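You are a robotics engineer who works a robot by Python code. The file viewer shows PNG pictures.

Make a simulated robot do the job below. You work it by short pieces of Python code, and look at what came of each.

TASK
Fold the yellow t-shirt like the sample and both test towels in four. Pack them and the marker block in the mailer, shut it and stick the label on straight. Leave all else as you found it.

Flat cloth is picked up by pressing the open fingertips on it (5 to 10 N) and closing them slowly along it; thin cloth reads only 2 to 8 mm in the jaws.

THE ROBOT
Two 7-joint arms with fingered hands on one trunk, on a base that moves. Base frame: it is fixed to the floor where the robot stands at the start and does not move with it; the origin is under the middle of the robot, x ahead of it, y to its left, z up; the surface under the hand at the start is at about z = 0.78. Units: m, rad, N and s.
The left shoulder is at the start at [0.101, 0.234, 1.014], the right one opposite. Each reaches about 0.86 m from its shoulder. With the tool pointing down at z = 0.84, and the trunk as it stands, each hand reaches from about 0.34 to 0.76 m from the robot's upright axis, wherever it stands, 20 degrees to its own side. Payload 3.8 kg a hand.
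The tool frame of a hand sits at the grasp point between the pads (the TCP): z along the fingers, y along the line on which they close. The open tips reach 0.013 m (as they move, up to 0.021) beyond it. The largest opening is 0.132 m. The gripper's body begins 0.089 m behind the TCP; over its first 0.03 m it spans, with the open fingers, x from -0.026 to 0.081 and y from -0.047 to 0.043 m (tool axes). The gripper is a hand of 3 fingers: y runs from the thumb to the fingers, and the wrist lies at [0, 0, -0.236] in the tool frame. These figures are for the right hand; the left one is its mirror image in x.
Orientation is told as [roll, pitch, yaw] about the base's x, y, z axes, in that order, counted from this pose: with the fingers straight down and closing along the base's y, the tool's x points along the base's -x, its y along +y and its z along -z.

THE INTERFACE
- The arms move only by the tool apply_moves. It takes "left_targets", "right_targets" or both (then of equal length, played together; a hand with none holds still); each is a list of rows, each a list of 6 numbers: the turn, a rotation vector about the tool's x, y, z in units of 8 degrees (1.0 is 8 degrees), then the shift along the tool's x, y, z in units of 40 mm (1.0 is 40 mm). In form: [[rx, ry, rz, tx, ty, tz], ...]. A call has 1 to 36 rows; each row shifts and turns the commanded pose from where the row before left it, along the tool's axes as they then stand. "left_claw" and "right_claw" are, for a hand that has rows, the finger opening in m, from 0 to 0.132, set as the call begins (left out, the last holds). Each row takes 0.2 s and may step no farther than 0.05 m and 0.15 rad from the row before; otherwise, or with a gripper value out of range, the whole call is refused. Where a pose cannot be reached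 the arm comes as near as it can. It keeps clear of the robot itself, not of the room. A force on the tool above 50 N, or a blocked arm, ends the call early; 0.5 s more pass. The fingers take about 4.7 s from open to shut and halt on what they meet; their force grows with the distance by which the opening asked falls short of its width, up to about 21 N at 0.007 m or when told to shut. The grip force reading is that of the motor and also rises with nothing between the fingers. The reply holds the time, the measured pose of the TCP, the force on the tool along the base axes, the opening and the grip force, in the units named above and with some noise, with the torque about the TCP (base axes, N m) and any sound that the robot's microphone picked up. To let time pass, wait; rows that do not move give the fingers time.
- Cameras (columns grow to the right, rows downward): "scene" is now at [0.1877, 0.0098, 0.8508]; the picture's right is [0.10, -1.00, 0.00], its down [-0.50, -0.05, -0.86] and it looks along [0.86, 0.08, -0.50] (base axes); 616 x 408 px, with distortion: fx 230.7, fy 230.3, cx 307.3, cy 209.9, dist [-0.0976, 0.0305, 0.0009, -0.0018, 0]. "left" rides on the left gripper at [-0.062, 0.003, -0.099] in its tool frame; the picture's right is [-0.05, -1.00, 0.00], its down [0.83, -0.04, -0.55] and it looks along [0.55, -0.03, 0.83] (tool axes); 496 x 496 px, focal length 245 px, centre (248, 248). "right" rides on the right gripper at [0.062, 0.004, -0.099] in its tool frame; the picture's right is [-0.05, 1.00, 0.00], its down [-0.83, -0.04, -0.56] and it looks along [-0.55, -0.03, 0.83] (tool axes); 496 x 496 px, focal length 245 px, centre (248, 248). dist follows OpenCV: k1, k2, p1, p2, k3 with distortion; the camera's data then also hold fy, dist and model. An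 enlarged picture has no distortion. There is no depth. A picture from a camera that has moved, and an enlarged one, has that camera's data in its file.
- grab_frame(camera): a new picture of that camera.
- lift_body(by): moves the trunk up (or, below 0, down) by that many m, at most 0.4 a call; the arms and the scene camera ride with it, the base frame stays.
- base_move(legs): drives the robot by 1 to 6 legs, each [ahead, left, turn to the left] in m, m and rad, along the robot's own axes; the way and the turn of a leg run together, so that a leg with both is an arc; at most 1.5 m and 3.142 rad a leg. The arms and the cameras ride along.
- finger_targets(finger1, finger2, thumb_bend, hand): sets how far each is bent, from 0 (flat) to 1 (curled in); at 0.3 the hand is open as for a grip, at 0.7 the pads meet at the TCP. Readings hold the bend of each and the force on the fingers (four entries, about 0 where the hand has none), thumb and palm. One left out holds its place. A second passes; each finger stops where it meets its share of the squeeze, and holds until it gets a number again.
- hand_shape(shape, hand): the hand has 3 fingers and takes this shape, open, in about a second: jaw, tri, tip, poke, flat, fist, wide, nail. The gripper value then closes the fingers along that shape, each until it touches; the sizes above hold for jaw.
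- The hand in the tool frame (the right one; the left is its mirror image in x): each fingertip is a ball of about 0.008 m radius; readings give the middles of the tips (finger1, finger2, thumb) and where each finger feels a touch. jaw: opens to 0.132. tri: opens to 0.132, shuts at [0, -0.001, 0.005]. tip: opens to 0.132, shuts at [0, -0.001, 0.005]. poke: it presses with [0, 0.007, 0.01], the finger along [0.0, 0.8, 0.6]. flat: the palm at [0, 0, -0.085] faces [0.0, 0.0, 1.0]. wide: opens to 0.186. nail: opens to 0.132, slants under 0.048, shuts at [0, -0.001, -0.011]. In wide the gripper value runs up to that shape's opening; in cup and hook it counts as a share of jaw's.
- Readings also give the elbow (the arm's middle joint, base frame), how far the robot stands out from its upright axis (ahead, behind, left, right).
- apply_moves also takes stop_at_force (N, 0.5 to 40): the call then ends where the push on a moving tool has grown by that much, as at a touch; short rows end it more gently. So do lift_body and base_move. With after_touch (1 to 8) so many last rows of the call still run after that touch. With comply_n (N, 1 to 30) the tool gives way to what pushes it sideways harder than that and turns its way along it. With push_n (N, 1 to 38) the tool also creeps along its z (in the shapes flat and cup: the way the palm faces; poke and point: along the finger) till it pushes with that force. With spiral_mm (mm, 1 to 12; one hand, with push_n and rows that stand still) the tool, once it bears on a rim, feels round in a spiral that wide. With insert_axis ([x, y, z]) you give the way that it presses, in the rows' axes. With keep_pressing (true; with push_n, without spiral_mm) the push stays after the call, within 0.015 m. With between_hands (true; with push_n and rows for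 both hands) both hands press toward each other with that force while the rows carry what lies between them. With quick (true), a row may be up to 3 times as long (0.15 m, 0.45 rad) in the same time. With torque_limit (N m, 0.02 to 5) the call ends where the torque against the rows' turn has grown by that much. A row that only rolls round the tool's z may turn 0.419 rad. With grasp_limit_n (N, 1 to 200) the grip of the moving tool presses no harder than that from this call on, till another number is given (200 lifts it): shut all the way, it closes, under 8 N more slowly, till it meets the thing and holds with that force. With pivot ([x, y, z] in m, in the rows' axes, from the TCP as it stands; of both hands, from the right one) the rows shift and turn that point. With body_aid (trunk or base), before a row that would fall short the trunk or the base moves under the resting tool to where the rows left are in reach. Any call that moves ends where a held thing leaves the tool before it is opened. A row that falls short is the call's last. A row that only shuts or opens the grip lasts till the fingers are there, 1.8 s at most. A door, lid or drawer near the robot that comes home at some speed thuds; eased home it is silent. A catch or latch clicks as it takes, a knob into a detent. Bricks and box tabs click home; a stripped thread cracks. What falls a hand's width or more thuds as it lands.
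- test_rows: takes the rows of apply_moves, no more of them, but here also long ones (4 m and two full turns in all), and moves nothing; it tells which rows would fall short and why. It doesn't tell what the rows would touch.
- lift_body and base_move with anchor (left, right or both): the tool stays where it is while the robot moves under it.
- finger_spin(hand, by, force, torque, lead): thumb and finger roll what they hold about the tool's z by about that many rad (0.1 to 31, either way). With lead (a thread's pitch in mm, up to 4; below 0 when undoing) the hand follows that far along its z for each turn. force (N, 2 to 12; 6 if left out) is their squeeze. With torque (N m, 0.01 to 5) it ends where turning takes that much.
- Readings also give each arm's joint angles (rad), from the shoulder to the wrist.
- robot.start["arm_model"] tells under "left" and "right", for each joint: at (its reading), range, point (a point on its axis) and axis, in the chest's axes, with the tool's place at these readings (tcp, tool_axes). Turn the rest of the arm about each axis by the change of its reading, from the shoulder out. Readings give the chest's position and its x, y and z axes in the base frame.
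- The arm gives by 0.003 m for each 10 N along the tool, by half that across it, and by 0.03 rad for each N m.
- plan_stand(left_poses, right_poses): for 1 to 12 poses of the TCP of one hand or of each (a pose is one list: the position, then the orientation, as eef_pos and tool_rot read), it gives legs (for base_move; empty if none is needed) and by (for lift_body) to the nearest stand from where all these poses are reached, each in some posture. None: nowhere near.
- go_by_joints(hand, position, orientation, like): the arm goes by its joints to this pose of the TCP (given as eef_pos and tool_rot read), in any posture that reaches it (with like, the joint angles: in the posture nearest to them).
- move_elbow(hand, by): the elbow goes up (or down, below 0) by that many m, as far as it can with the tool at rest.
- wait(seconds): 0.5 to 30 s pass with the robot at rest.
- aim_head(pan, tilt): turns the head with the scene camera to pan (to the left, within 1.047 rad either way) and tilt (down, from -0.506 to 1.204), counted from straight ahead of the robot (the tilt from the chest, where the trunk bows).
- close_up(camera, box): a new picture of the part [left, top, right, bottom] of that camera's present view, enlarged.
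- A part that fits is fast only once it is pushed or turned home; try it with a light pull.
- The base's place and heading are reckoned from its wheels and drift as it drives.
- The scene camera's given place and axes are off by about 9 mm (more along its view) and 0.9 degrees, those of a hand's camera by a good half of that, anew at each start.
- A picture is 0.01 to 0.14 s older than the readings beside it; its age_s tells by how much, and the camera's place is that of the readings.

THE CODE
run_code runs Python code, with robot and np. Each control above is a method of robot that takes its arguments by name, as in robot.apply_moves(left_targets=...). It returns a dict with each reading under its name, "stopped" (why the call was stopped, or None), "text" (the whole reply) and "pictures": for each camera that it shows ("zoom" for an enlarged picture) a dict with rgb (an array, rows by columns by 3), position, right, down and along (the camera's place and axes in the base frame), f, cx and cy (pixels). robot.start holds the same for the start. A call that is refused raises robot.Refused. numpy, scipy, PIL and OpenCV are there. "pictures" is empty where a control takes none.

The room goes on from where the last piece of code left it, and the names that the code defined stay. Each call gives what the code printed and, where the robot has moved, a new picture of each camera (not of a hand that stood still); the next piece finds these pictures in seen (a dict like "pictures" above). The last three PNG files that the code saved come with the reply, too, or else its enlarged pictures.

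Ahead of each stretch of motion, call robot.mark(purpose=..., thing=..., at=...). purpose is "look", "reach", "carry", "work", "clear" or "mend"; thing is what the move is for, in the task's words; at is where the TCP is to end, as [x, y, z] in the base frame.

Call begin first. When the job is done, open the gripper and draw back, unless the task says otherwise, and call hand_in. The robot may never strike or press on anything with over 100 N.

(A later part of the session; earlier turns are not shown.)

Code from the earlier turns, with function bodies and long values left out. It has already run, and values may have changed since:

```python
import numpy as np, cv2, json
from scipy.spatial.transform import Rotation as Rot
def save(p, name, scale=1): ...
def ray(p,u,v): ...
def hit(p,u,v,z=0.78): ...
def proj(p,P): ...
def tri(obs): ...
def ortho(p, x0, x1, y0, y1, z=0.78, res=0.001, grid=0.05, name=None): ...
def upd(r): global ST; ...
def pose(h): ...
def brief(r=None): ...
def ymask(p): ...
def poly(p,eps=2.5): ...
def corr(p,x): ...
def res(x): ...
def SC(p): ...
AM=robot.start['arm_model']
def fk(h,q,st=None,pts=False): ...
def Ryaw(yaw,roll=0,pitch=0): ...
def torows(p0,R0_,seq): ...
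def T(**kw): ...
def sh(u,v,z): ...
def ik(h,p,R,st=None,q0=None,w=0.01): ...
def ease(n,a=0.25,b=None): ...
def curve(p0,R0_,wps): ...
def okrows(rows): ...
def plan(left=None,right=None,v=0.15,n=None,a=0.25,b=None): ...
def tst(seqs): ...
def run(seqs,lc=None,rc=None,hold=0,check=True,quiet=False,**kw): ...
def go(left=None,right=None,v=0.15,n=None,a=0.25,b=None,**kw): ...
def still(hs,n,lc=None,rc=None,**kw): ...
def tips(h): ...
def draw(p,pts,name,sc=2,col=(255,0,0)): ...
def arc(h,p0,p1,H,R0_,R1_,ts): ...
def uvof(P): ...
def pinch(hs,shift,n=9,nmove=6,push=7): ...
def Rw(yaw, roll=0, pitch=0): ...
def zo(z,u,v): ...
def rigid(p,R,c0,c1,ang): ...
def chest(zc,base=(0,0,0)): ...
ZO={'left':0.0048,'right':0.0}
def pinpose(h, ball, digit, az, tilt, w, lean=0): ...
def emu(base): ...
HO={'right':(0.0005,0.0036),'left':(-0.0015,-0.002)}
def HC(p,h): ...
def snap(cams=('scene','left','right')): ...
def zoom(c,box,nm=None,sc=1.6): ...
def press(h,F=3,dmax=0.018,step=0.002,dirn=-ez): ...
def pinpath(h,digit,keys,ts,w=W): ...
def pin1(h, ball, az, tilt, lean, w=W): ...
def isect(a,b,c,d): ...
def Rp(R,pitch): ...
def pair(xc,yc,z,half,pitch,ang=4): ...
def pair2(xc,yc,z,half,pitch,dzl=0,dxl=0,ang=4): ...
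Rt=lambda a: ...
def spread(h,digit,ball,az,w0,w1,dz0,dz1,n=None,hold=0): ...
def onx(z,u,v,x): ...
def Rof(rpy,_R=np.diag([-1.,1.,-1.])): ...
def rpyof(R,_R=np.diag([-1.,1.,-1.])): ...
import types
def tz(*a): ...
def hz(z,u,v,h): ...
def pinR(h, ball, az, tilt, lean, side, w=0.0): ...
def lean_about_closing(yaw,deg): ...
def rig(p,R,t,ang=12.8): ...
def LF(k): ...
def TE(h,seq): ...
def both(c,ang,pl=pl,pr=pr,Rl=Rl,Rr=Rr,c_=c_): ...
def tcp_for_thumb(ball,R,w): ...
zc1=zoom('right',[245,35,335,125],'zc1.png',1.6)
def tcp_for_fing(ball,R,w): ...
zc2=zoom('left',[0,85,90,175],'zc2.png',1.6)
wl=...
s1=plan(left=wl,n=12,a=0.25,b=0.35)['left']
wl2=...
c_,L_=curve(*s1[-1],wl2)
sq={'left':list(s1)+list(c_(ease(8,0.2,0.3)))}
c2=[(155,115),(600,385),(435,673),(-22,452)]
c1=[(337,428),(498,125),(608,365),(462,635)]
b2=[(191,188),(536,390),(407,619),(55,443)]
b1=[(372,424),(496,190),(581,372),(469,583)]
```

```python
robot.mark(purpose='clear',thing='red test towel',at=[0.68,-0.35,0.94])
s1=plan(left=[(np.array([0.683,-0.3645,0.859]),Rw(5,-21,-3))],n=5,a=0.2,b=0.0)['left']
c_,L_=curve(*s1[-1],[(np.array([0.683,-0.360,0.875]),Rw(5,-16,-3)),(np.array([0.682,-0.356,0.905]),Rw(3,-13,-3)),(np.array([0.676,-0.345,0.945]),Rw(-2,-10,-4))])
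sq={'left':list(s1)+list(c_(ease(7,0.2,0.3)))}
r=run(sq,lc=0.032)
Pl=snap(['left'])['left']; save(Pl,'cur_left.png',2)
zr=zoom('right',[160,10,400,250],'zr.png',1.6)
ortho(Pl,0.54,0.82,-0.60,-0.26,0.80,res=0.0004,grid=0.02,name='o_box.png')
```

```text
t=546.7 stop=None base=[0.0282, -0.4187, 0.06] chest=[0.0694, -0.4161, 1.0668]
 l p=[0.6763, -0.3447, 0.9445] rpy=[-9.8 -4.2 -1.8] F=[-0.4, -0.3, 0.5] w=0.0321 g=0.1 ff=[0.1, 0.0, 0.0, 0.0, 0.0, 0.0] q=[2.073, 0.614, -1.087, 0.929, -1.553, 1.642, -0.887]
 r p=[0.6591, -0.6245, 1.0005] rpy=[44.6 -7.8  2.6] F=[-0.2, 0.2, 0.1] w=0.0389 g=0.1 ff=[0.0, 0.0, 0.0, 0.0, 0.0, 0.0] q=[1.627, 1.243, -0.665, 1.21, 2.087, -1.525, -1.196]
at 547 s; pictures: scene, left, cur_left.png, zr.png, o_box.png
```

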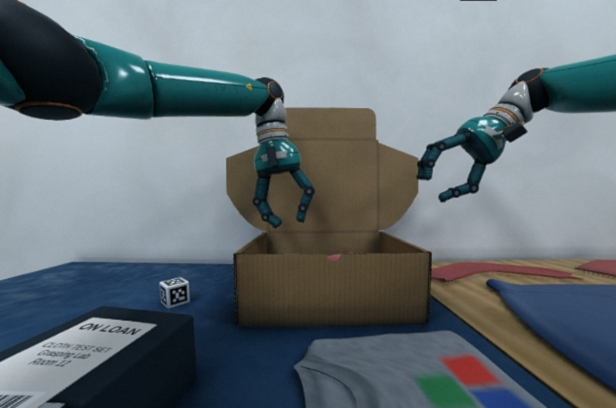

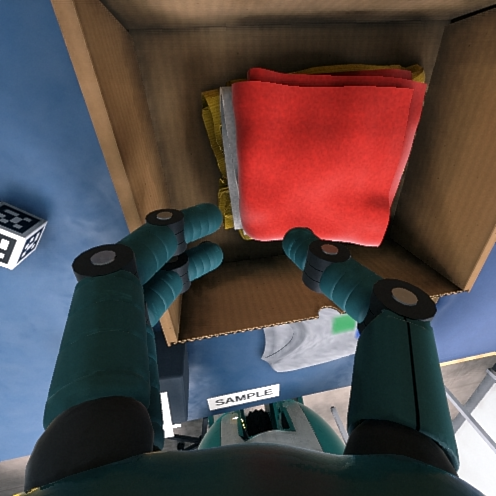

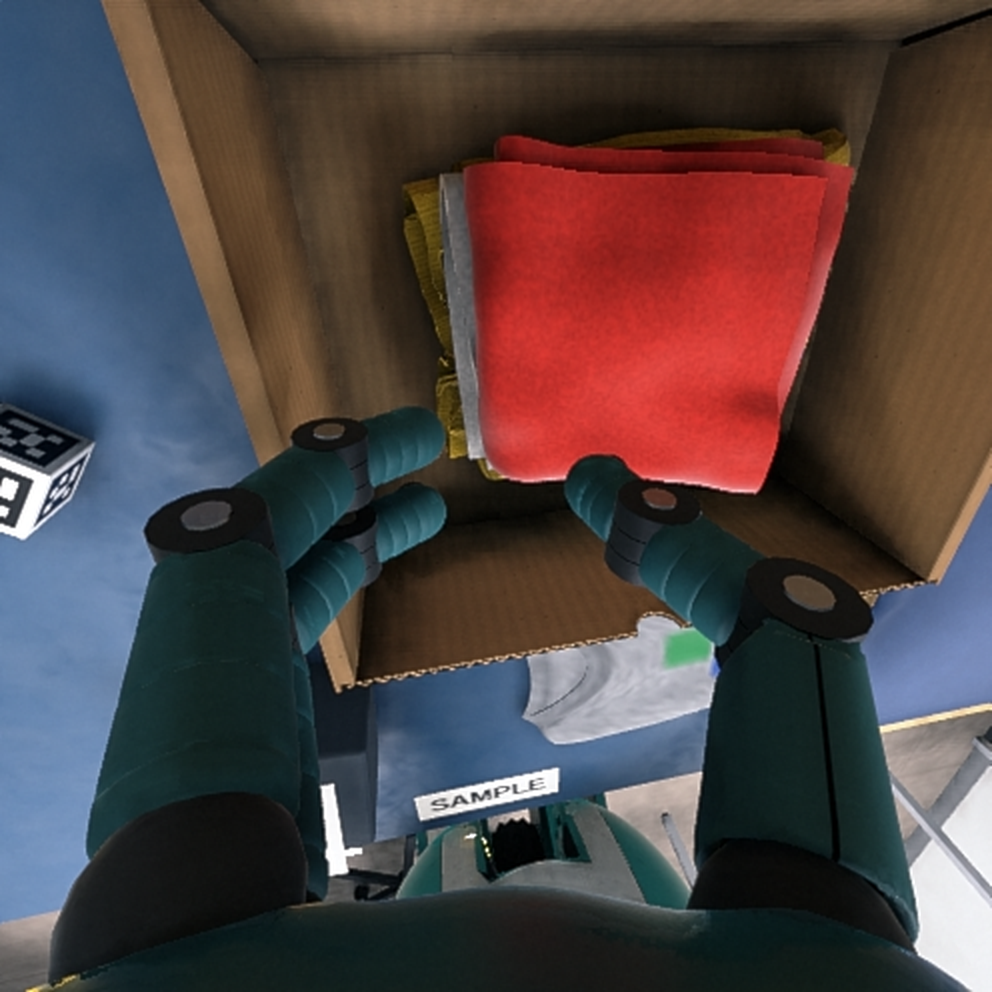

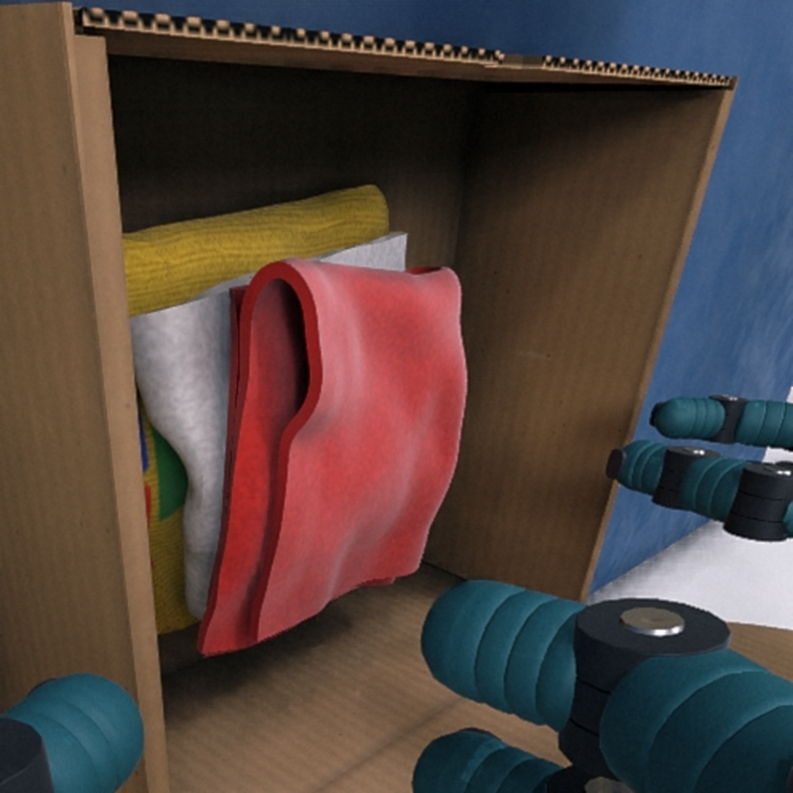

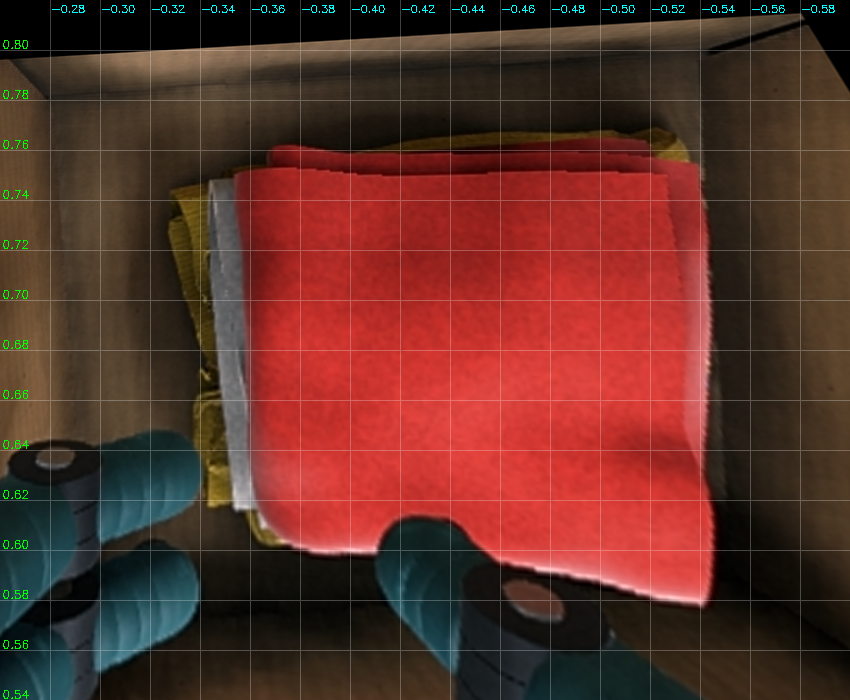

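```python
print('loop top',tri([(Pl,757/2,490/2),(zr,305/1.6,266/1.6)]))
for u,v in [(258,62),(300,230),(318,320),(335,390)]: print('wall base',hit(Pl,u/2,v/2,0.785).round(4))
for u,v in [(152,0),(280,470),(358,682)]: print('wall top in',hit(Pl,u/2,v/2,0.894).round(4))
for u,v in [(404,190),(404,225),(440,350),(437,385),(448,455)]: print('shirt',hit(Pl,u/2,v/2,0.793).round(4))
Rc=Rw(-37,0,4); Rp=Rw(-86,0,4)
pc=np.array([0.626,-0.138,0.8145]); pp=np.array([0.655,-0.318,0.8215])
print(T(left=[(np.array([0.645,-0.22,0.945]),Rw(-22,-4,0)),(pc+[0,0,0.05],Rc),(pc,Rc),(pc+[0,-0.03,0.10],Rw(-50,0,4)),(pp+[0,0,0.13],Rp),(pp,Rp)]))
print(robot.start['arm_model']['left'].keys() if isinstance(robot.start['arm_model']['left'],dict) else '')
print(AM['left'] if 'left' in AM else AM)
```

```text
loop top (array([ 0.6182, -0.4853,  0.8637]), [1.4734865206023078, 3.2660621577070317])
wall base [ 0.7836 -0.2767  0.785 ]
wall base [ 0.7266 -0.2819  0.785 ]
wall base [ 0.6883 -0.2833  0.785 ]
wall base [ 0.6533 -0.2861  0.785 ]
wall top in [ 0.7716 -0.278   0.894 ]
wall top in [ 0.6615 -0.2815  0.894 ]
wall top in [ 0.5586 -0.2929  0.894 ]
shirt [ 0.7423 -0.3288  0.793 ]
shirt [ 0.7291 -0.3277  0.793 ]
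shirt [ 0.674  -0.3411  0.793 ]
shirt [ 0.6561 -0.3387  0.793 ]
shirt [ 0.6157 -0.3429  0.793 ]
every row is in reach
left fingertips at the last pose, as now bent (base frame): [[0.679, -0.328, 0.815], [0.678, -0.304, 0.816], [0.63, -0.32, 0.82]]
dict_keys(['at', 'range', 'point', 'axis', 'slides', 'tcp', 'tool_axes'])
{'at': [2.17067, 1.2439, -1.23308, 1.82439, -1.31511, 1.70187, -0.47438], 'range': [[-1.15192, 2.96706], [-0.40143, 2.56563], [-2.56563, 2.56563], [0.03491, 2.51327], [-2.86234, 2.86234], [-2.00713, 2.00713], [-3.00197, 3.00197]], 'point': [[0.02, 0.1739, 0.0], [0.0368, 0.2335, 0.0305], [0.0837, 0.2988, 0.0842], [0.2061, 0.4296, 0.2247], [0.2526, 0.3594, 0.2781], [0.3149, 0.1807, 0.3498], [0.3445, 0.1805, 0.3034]], 'axis': [[0.0, -0.9553, -0.2955], [-0.5645, -0.2439, 0.7886], [-0.4842, -0.6759, -0.5557], [0.7541, -0.0003, -0.6568], [-0.308, 0.8831, -0.354], [0.7519, 0.454, 0.4781], [-0.5377, 0.0025, 0.8431]], 'slides': [False, False, False, False, False, False, False], 'tcp': [0.442, 0.1801, 0.1505], 'tool_axes': [[-0.8431, 0.0031, -0.5377], [0.004, 1.0, -0.0005], [0.5377, -0.0025, -0.8431]]}
at 547 s; pictures: scene
```

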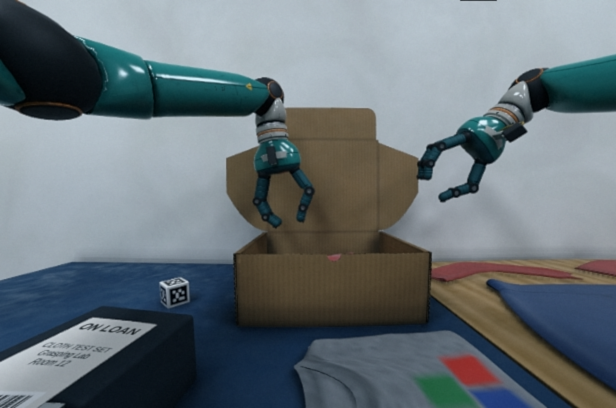

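```python
robot.mark(purpose='reach',thing='marker block',at=pc.tolist())
r=go(left=[(np.array([0.655,-0.26,0.95]),Rw(-16,-5,-1)),(np.array([0.632,-0.165,0.915]),Rw(-32,-1,3)),(pc+[0,0,0.04],Rc)],n=10,lc=0.058)
zc3=zoom('left',[150,110,350,310],'zc3.png',1.6)
print(tips('left'))
```

```text
t=549.2 stop=None base=[0.0282, -0.4187, 0.06] chest=[0.0694, -0.4161, 1.0669]
 l p=[0.6263, -0.1378, 0.8547] rpy=[ -2.3   3.  -36.9] F=[-0.3, -0.4, 0.5] w=0.0573 g=0.1 ff=[0.0, 0.0, 0.1, 0.0, 0.0, 0.1] q=[1.824, 1.005, -1.131, 1.222, -1.571, 1.698, -1.649]
 r p=[0.6591, -0.6245, 1.0006] rpy=[44.6 -7.8  2.6] F=[-0.2, 0.1, 0.1] w=0.0389 g=0.1 ff=[0.1, 0.0, 0.0, 0.0, 0.1, 0.0] q=[1.627, 1.243, -0.665, 1.21, 2.087, -1.525, -1.196]
[[ 0.6577 -0.1165  0.8479]
 [ 0.6385 -0.1009  0.849 ]
 [ 0.6032 -0.169   0.8524]]
at 549 s; pictures: scene, left, zc3.png
```

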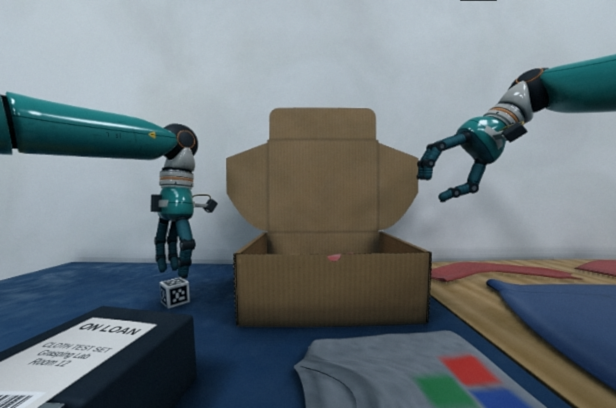

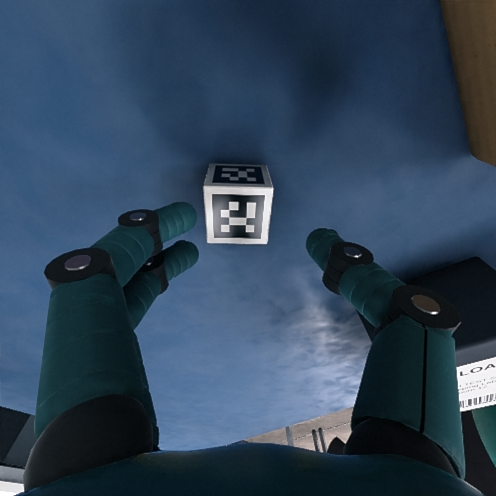

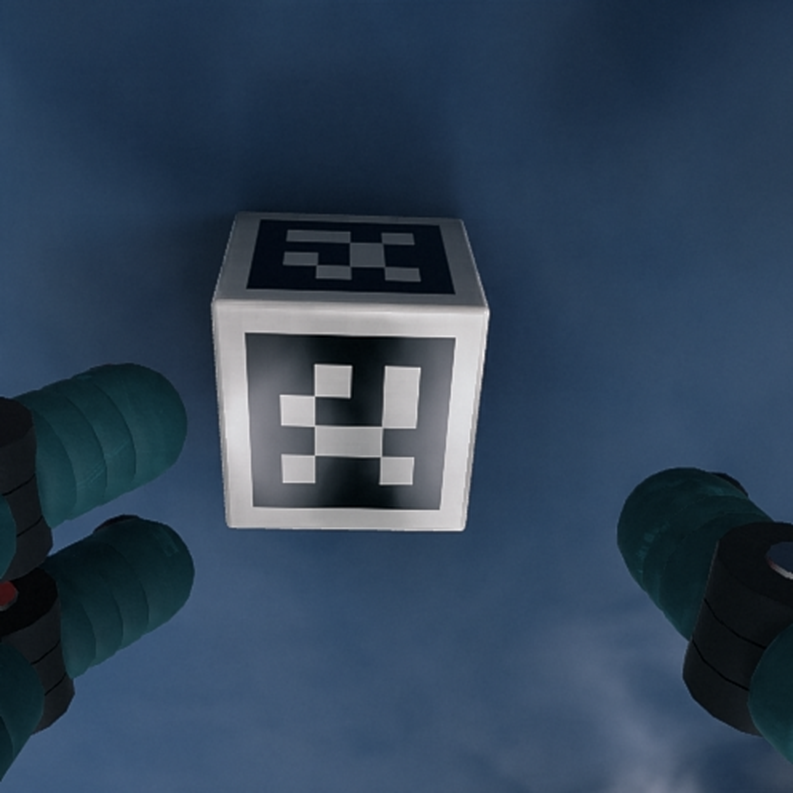

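```python
C=np.array([hz(zc3,u,v,0.8205) for u,v in [(212,301),(490,310),(466,531),(227,527)]])
print(C.round(4), C.mean(0).round(4))
e=C[0]-C[1]+C[3]-C[2]; print(np.degrees(np.arctan2(e[1],e[0]))-90, np.linalg.norm(C[0]-C[1]),np.linalg.norm(C[1]-C[2]))
print(HO, ZO)
t=tips('left')
for i in range(3):
    tt=t[i]-np.array([0,0,ZO['left'] if isinstance(ZO,dict) else 0]); print(np.array(proj(zc3,tt))*1.6)
```

```text
[[ 0.6532 -0.1265  0.8205]
 [ 0.6302 -0.1574  0.8205]
 [ 0.5994 -0.135   0.8205]
 [ 0.6224 -0.1038  0.8205]] [ 0.6263 -0.1307  0.8205]
-36.449932637782815 0.03855376339745955 0.03811627814858643
{'right': (0.0005, 0.0036), 'left': (-0.0015, -0.002)} {'left': 0.0048, 'right': 0.0}
[[102.4748 391.3983]]
[[116.215  559.9561]]
[[698.6501 511.0018]]
at 549 s; pictures: none, as the robot has not moved
```

```python
pc=np.array([0.6265,-0.1325,0.8145]); Rc=Rw(-36.5,0,4)
r=go(left=[(pc+[0,-0.0005,0.018],Rc),(pc,Rc)],n=5,quiet=True)
r=still(['left'],6,lc=0.025,grasp_limit_n=10)
print(tips('left'))
zc3=zoom('left',[150,110,350,310],'zc3.png',1.6)
```

```text
t=552.5 stop=None base=[0.0282, -0.4187, 0.06] chest=[0.0694, -0.4161, 1.0668]
 l p=[0.626, -0.1328, 0.8143] rpy=[ -2.3   3.  -36.8] F=[-0.1, 0.1, 0.6] w=0.0379 g=10.0 ff=[4.5, 4.0, 0.0, 0.1, 8.5, 0.1] q=[1.761, 0.997, -1.147, 1.22, -1.599, 1.628, -1.66]
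 r p=[0.6592, -0.6245, 1.0005] rpy=[44.6 -7.8  2.6] F=[-0.2, 0.2, 0.0] w=0.0389 g=0.1 ff=[0.0, 0.0, 0.0, 0.1, 0.0, 0.1] q=[1.627, 1.243, -0.665, 1.21, 2.087, -1.525, -1.196]
[[ 0.6504 -0.1204  0.8078]
 [ 0.6321 -0.1053  0.8086]
 [ 0.6107 -0.1533  0.8123]]
at 553 s; pictures: scene, left, zc3.png
```

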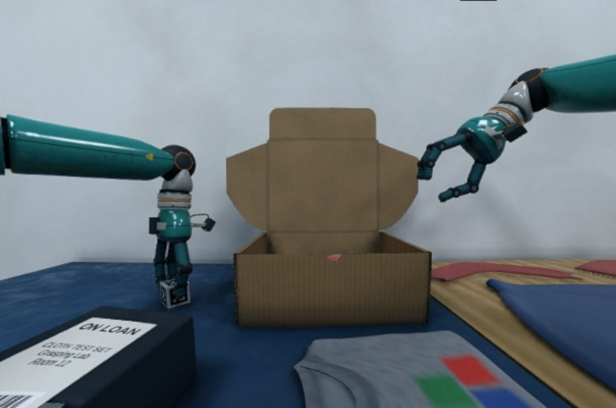

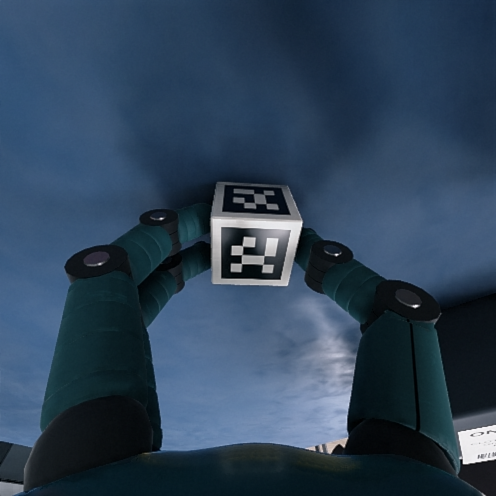

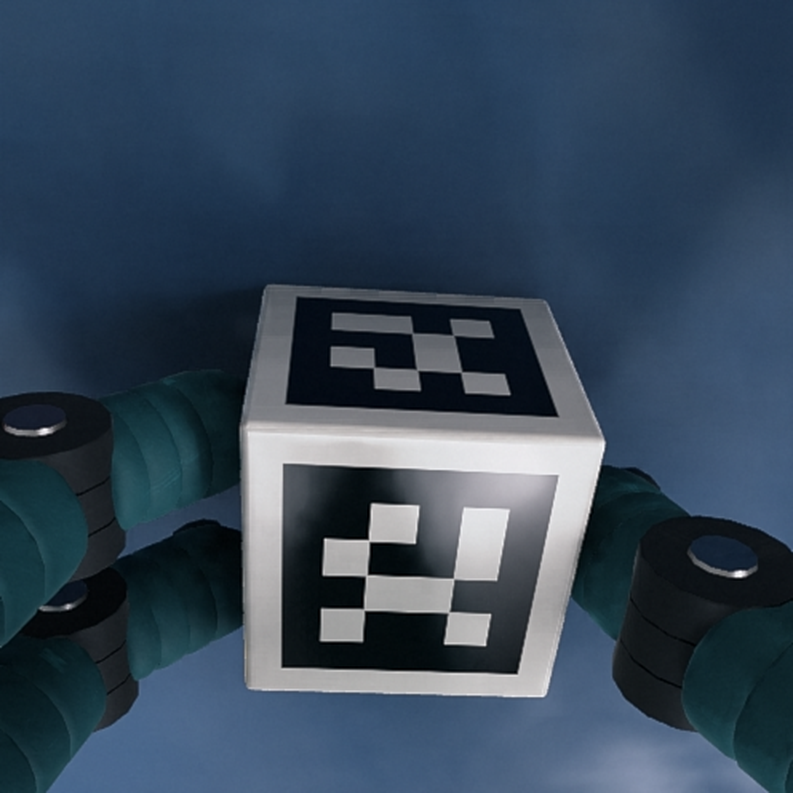

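```python
robot.mark(purpose='carry',thing='marker block',at=[0.655,-0.318,0.821])
Rp=Rw(-86,0,4)
r=go(left=[(np.array([0.628,-0.145,0.875]),Rw(-43,0,4)),(np.array([0.636,-0.205,0.945]),Rw(-60,0,4)),(np.array([0.650,-0.295,0.96]),Rw(-80,0,4)),(np.array([0.655,-0.322,0.925]),Rp)],n=13)
Pl=snap(['left'])['left']; save(Pl,'cur_left.png',2)
zr=zoom('right',[210,10,450,250],'zr.png',1.6)
zs_=zoom('scene',[200,170,350,269],'zs_.png',1.6)
print(tips('left'))
```

```text
t=555.6 stop=None base=[0.0282, -0.4187, 0.06] chest=[0.0686, -0.4157, 1.0696]
 l p=[0.6563, -0.3221, 0.9242] rpy=[ -4.1   0.4 -85.7] F=[0.0, -0.8, -0.1] w=0.0379 g=10.5 ff=[4.5, 3.9, 0.0, 0.0, 8.5, 0.1] q=[2.108, 0.532, -1.204, 0.787, -1.538, 1.784, -2.4]
 r p=[0.6589, -0.6242, 1.0003] rpy=[44.6 -7.8  2.6] F=[-0.2, 0.4, 0.2] w=0.0389 g=0.1 ff=[0.1, 0.1, 0.0, 0.1, 0.0, 0.1] q=[1.618, 1.241, -0.667, 1.21, 2.086, -1.52, -1.199]
[[ 0.6815 -0.3326  0.9174]
 [ 0.6808 -0.3089  0.9171]
 [ 0.6307 -0.3242  0.923 ]]
at 556 s; pictures: scene, left, cur_left.png, zr.png, zs_.png
```

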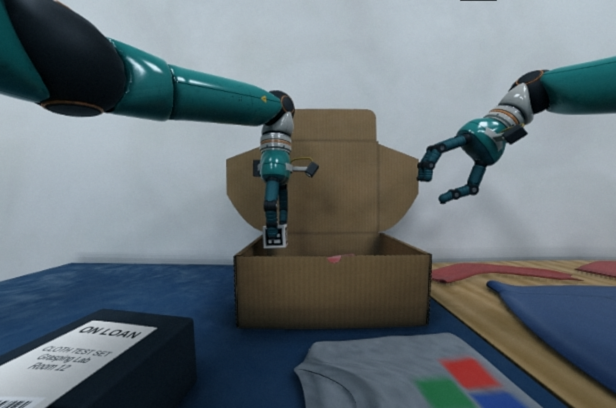

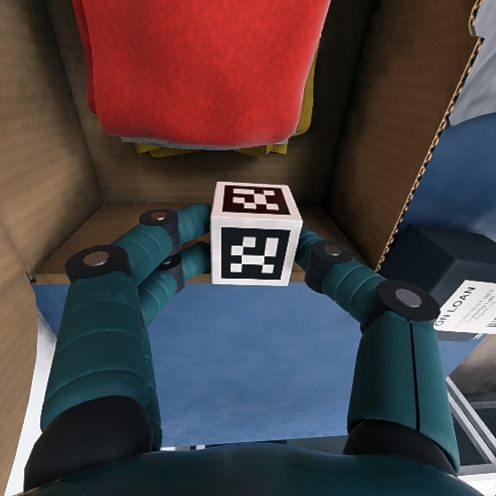

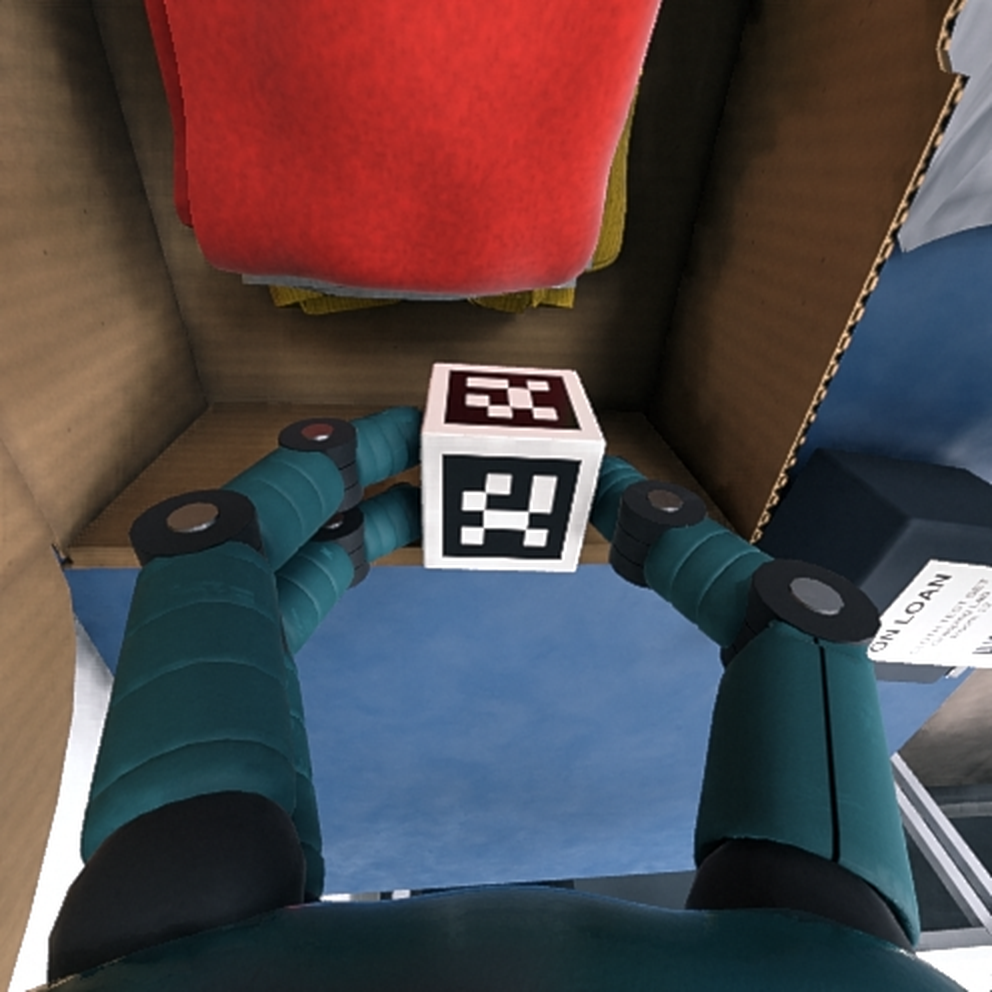

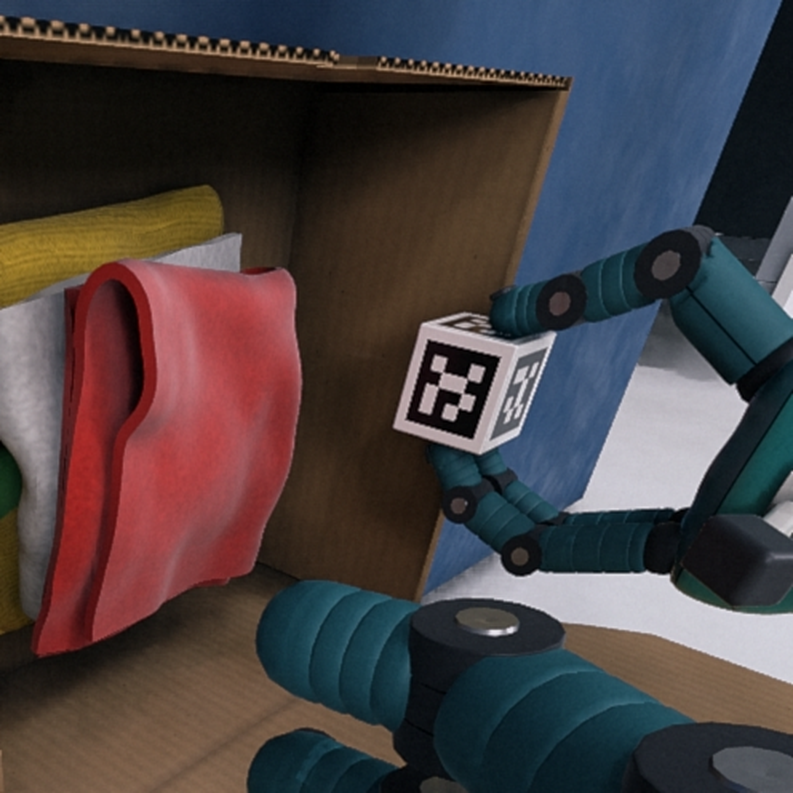

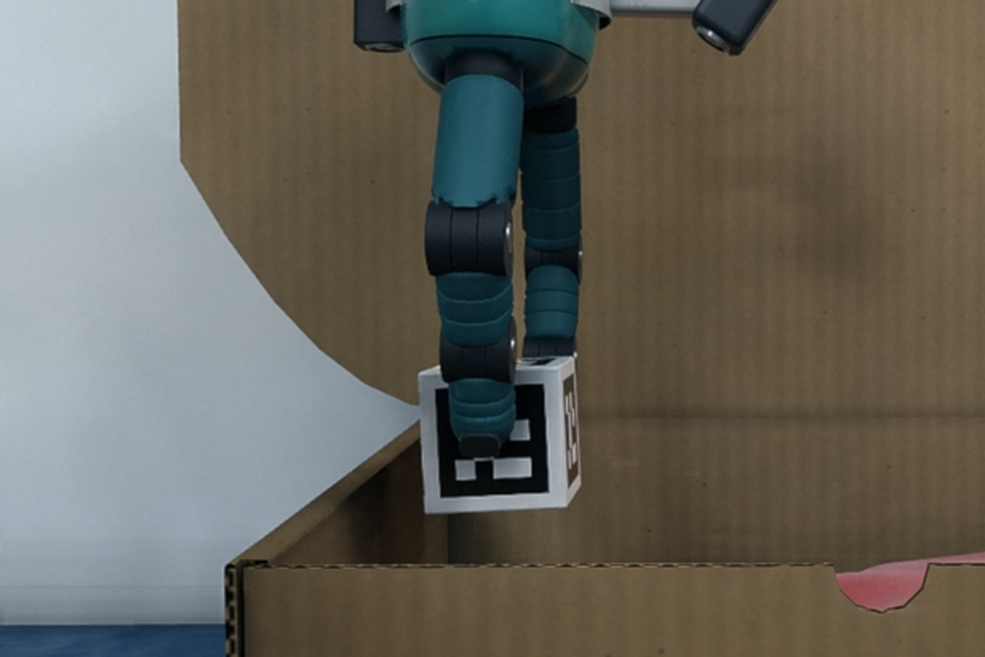

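```python
import cv2
def ray(p,u,v):
    a=np.array(p['position']);d=hit(p,u,v,0.5)-a
    return a,d/np.linalg.norm(d)
s=0.0395
obj=np.array([[0,0,0],[s,0,0],[s,s,0],[0,s,0],[0,0,-s],[s,0,-s]])
# top: (422,429),(606,442),(577,572),(424,568); bottom near: (434,363),(580,370)
im=np.array([(422,429),(606,442),(577,572),(424,568),(434,363),(580,370)])/2
from scipy.optimize import least_squares
def cubepts(x):
    Rm=Rot.from_rotvec(x[3:]).as_matrix()
    L=np.array([[1,-1,1],[-1,-1,1],[-1,1,1],[1,1,1],[1,-1,-1],[-1,-1,-1]])*s/2
    return x[:3]+L@Rm.T
sol=least_squares(lambda x:(np.array(proj(Pl,cubepts(x))).reshape(-1,2)-im).ravel(),np.r_[0.655,-0.322,0.905,0,0,0.07])
print(sol.x[:3].round(4),np.degrees(sol.x[3:]).round(1),np.abs(sol.fun).max())
for u,v in [(210,402),(330,405),(620,411)]: print('wall base',hit(Pl,u/2,v/2,0.785).round(4))
for u,v in [(100,546),(400,546),(595,545)]: print('wall top in',hit(Pl,u/2,v/2,0.894).round(4))
for u,v in [(310,313),(420,298),(480,306),(520,311),(570,307)]: print('shirt',hit(Pl,u/2,v/2,0.790).round(4))
for u,v in [(430,298)]: print('grey',hit(Pl,u/2,v/2,0.815).round(4))
```

```text
[ 0.6538 -0.3208  0.9087] [-1.7  2.7  3.4] 1.0075604932744682
Traceback (most recent call last):
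  File "code231", line 3, in ray
    a=np.array(p['position']);d=hit(p,u,v,0.5)-a
                                ~~~^^^^^^^^^^^
  File "code2", line 21, in hit
    o,d=ray(p,u,v); t=(z-o[2])/d[2]; return o+t*d
        ~~~^^^^^^^
  File "code231", line 3, in ray
    a=np.array(p['position']);d=hit(p,u,v,0.5)-a
                                ~~~^^^^^^^^^^^
  File "code2", line 21, in hit
    o,d=ray(p,u,v); t=(z-o[2])/d[2]; return o+t*d
        ~~~^^^^^^^
RecursionError: maximum recursion depth exceeded
at 556 s; pictures: none, as the robot has not moved
```

```python
import linecache
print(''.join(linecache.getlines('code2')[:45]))
```

```text
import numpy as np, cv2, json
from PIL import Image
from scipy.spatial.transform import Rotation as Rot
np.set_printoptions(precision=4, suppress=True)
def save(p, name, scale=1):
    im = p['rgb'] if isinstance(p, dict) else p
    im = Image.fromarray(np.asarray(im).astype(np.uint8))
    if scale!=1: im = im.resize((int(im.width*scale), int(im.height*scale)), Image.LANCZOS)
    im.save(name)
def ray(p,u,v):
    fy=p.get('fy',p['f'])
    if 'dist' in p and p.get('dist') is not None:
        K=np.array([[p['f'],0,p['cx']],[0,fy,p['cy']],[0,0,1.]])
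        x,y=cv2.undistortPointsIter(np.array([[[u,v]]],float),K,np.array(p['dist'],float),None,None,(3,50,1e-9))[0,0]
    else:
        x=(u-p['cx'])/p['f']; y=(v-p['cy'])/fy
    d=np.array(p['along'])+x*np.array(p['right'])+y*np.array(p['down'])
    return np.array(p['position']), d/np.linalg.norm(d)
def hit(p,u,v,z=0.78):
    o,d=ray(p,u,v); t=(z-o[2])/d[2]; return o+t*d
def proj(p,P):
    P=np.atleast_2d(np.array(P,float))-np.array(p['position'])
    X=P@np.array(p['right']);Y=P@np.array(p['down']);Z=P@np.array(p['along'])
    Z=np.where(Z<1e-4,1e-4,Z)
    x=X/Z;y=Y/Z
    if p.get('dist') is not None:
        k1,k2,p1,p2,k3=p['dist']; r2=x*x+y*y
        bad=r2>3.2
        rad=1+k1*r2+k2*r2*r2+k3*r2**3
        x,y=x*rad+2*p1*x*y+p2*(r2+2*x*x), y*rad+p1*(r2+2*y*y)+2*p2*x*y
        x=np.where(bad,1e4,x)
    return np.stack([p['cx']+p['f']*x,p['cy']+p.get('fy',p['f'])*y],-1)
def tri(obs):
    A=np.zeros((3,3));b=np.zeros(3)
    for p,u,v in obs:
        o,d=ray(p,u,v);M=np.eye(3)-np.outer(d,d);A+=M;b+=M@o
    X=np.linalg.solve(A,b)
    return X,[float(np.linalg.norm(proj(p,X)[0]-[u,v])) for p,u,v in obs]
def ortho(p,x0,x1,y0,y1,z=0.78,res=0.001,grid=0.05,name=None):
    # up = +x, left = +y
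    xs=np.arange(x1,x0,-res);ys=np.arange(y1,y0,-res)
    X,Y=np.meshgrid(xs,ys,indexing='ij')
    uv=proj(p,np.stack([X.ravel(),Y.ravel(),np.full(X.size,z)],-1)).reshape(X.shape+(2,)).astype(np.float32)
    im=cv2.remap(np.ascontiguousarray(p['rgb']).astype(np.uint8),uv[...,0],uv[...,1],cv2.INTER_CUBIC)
at 556 s; pictures: none, as the robot has not moved
```

```python
exec(''.join(linecache.getlines('code2')[9:19]))
import types
FUNCS={k:v for k,v in globals().items() if isinstance(v,types.FunctionType)}
print(sorted(FUNCS))
for u,v in [(210,402),(330,405),(620,411)]: print('wall base',hit(Pl,u/2,v/2,0.785).round(4))
for u,v in [(100,546),(400,546),(595,545)]: print('wall top in',hit(Pl,u/2,v/2,0.894).round(4))
for u,v in [(310,313),(420,298),(480,306),(520,311),(570,307)]: print('shirt',hit(Pl,u/2,v/2,0.790).round(4))
for u,v in [(430,298)]: print('grey',hit(Pl,u/2,v/2,0.815).round(4))
```

```text
Traceback (most recent call last):
  File "code233", line 1, in <module>
    exec(''.join(linecache.getlines('code2')[9:19]))
    ~~~~^^^^^^^^^^^^^^^^^^^^^^^^^^^^^^^^^^^^^^^^^^^^
  File "<string>", line 1
    im.save(name)
IndentationError: unexpected indent
at 556 s; pictures: none, as the robot has not moved
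```

```python
def ray(p,u,v):
    fy=p.get('fy',p['f'])
    if 'dist' in p and p.get('dist') is not None:
        K=np.array([[p['f'],0,p['cx']],[0,fy,p['cy']],[0,0,1.]])
        x,y=cv2.undistortPointsIter(np.array([[[u,v]]],float),K,np.array(p['dist'],float),None,None,(3,50,1e-9))[0,0]
    else:
        x=(u-p['cx'])/p['f']; y=(v-p['cy'])/fy
    d=np.array(p['along'])+x*np.array(p['right'])+y*np.array(p['down'])
    return np.array(p['position']), d/np.linalg.norm(d)
import types
FUNCS={k:v for k,v in globals().items() if isinstance(v,types.FunctionType)}
print(sorted(FUNCS))
for u,v in [(210,402),(330,405),(620,411)]: print('wall base',hit(Pl,u/2,v/2,0.785).round(4))
for u,v in [(100,546),(400,546),(595,545)]: print('wall top in',hit(Pl,u/2,v/2,0.894).round(4))
for u,v in [(310,313),(420,298),(480,306),(520,311),(570,307)]: print('shirt',hit(Pl,u/2,v/2,0.790).round(4))
for u,v in [(430,298)]: print('grey',hit(Pl,u/2,v/2,0.815).round(4))
```

```text
['E', 'HC', 'LF', 'Rof', 'Rt', 'Rw', 'Ryaw', 'SC', 'T', 'TE', 'arc', 'both', 'brief', 'c_', 'chest', 'corr', 'cubepts', 'curve', 'draw', 'ease', 'emu', 'fk', 'go', 'hit', 'hz', 'ik', 'isect', 'lean_about_closing', 'least_squares', 'okrows', 'onx', 'ortho', 'pair', 'pair2', 'pin1', 'pinR', 'pinch', 'pinpath', 'pinpose', 'plan', 'poly', 'pose', 'press', 'proj', 'ray', 'res', 'rig', 'rigid', 'rpyof', 'run', 'save', 'sh', 'snap', 'spread', 'still', 'tcp_for_fing', 'tcp_for_thumb', 'tips', 'torows', 'tri', 'tst', 'tz', 'upd', 'uvof', 'ymask', 'zo', 'zoom']
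wall base [ 0.7841 -0.2719  0.785 ]
wall base [ 0.7264 -0.276   0.785 ]
wall base [ 0.576  -0.2873  0.785 ]
wall top in [ 0.7749 -0.2716  0.894 ]
wall top in [ 0.6818 -0.2781  0.894 ]
wall top in [ 0.6156 -0.2831  0.894 ]
shirt [ 0.7314 -0.3219  0.79  ]
shirt [ 0.6834 -0.3338  0.79  ]
shirt [ 0.6565 -0.3334  0.79  ]
shirt [ 0.6381 -0.3333  0.79  ]
shirt [ 0.6155 -0.3376  0.79  ]
grey [ 0.6783 -0.3399  0.815 ]
at 556 s; pictures: none, as the robot has not moved
```

```python
Rp2=Rot.from_rotvec(np.radians([1.0,-2.0,0.5])).as_matrix()@Rp
r=go(left=[(np.array([0.655,-0.3155,0.88]),Rp2),(np.array([0.655,-0.3148,0.828]),Rp2)],n=7,b=0.4)
r=press('left',F=2.5,dmax=0.014,step=0.002)
print(tips('left'))
Pl=snap(['left'])['left']; save(Pl,'cur_left.png',2)
```

```text
t=557.3 stop=None base=[0.0282, -0.4187, 0.06] chest=[0.0687, -0.4159, 1.0696]
 l p=[0.6548, -0.3142, 0.8282] rpy=[ -2.1   1.1 -85.7] F=[-0.3, -0.6, 0.3] w=0.0379 g=10.2 ff=[4.5, 3.9, 0.0, 0.0, 8.4, 0.0] q=[1.948, 0.567, -1.25, 0.941, -1.609, 1.614, -2.334]
 r p=[0.659, -0.6245, 1.0002] rpy=[44.6 -7.8  2.6] F=[-0.3, 0.2, 0.0] w=0.0389 g=0.1 ff=[0.0, 0.1, 0.1, 0.0, 0.0, 0.0] q=[1.618, 1.241, -0.667, 1.21, 2.086, -1.52, -1.199]
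t=559.5 stop=stopped in row 7 (left hand): the force on the tool changed by as much as was asked; the commanded pose now lies on the row's line, as far along as the tool got base=[0.0282, -0.4187, 0.06] chest=[0.0686, -0.416, 1.0696]
 l p=[0.6552, -0.3151, 0.8166] rpy=[ -2.    1.1 -85.7] F=[-0.3, -0.5, 1.6] w=0.0379 g=9.5 ff=[4.4, 4.8, 0.1, 0.0, 8.9, 0.0] q=[1.934, 0.56, -1.255, 0.935, -1.616, 1.597, -2.337]
 r p=[0.6589, -0.6245, 1.0001] rpy=[44.6 -7.8  2.6] F=[-0.3, 0.1, 0.0] w=0.0389 g=0.1 ff=[0.0, 0.0, 0.0, 0.0, 0.1, 0.0] q=[1.618, 1.241, -0.667, 1.21, 2.086, -1.52, -1.199]
[[ 0.6807 -0.3255  0.8106]
 [ 0.68   -0.3018  0.8106]
 [ 0.6297 -0.3172  0.8145]]
at 559 s; pictures: scene, left, cur_left.png
```

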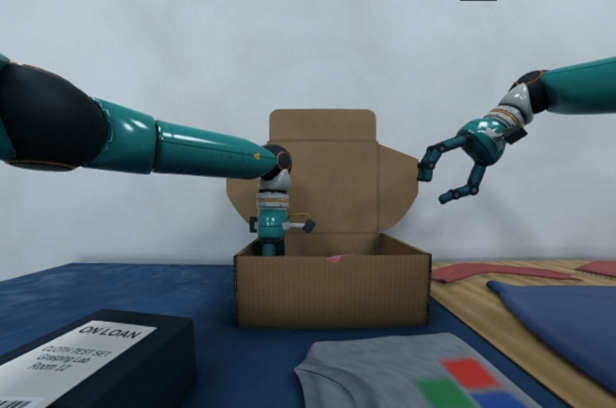

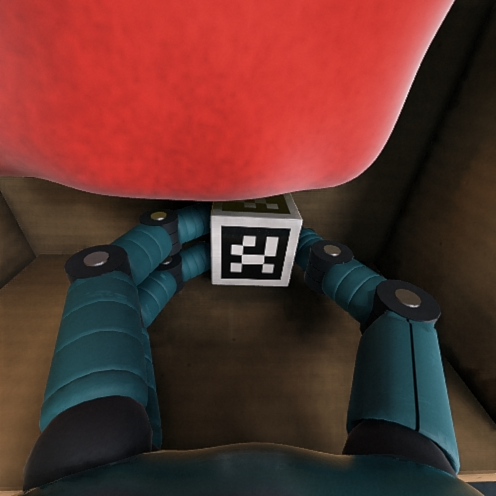

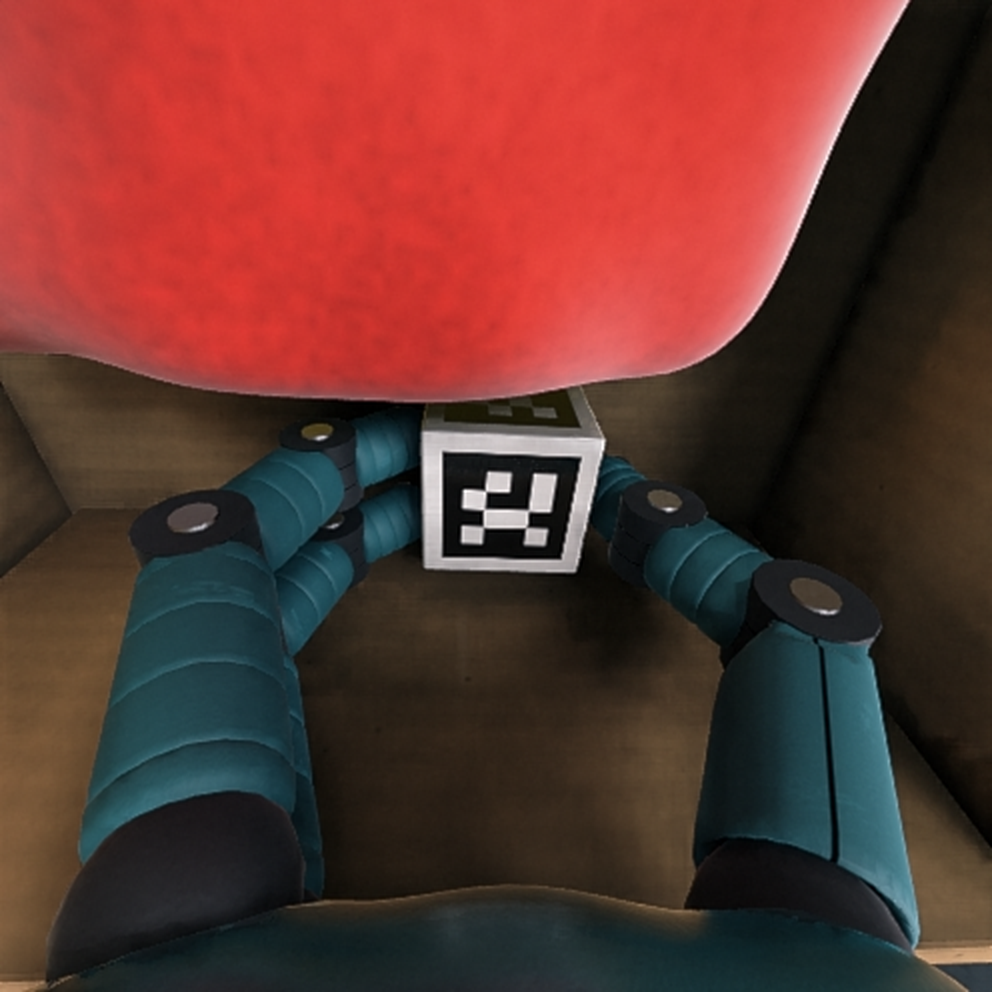

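```python
robot.mark(purpose='clear',thing='marker block',at=[0.655,-0.315,0.94])
p,R=pose('left')
sq=plan(left=[(p+[0,0,0.06],R),(p+[0.0,0.002,0.125],Rw(-80,0,0))],n=7)
sq['left']=[pose('left')]*3+list(sq['left'])
r=run(sq,lc=0.054,grasp_limit_n=200)
Pl=snap(['left'])['left']; save(Pl,'cur_left.png',2)
zr=zoom('right',[210,10,450,250],'zr.png',1.6)
zlid=zoom('scene',[195,90,465,269],'zlid.png',2)
```

```text
t=562.7 stop=None base=[0.0282, -0.4187, 0.06] chest=[0.0686, -0.4159, 1.0696]
 l p=[0.6544, -0.3128, 0.9421] rpy=[  0.1   0.2 -79.7] F=[-0.2, -0.5, 0.7] w=0.054 g=0.1 ff=[0.0, 0.0, 0.0, 0.1, 0.0, 0.1] q=[2.11, 0.625, -1.196, 0.958, -1.55, 1.756, -2.218]
 r p=[0.6589, -0.6245, 1.0001] rpy=[44.6 -7.8  2.6] F=[-0.2, 0.0, 0.0] w=0.0389 g=0.0 ff=[0.0, 0.1, 0.0, 0.0, 0.0, 0.0] q=[1.618, 1.241, -0.667, 1.21, 2.086, -1.52, -1.201]
at 563 s; pictures: scene, left, cur_left.png, zr.png, zlid.png
```

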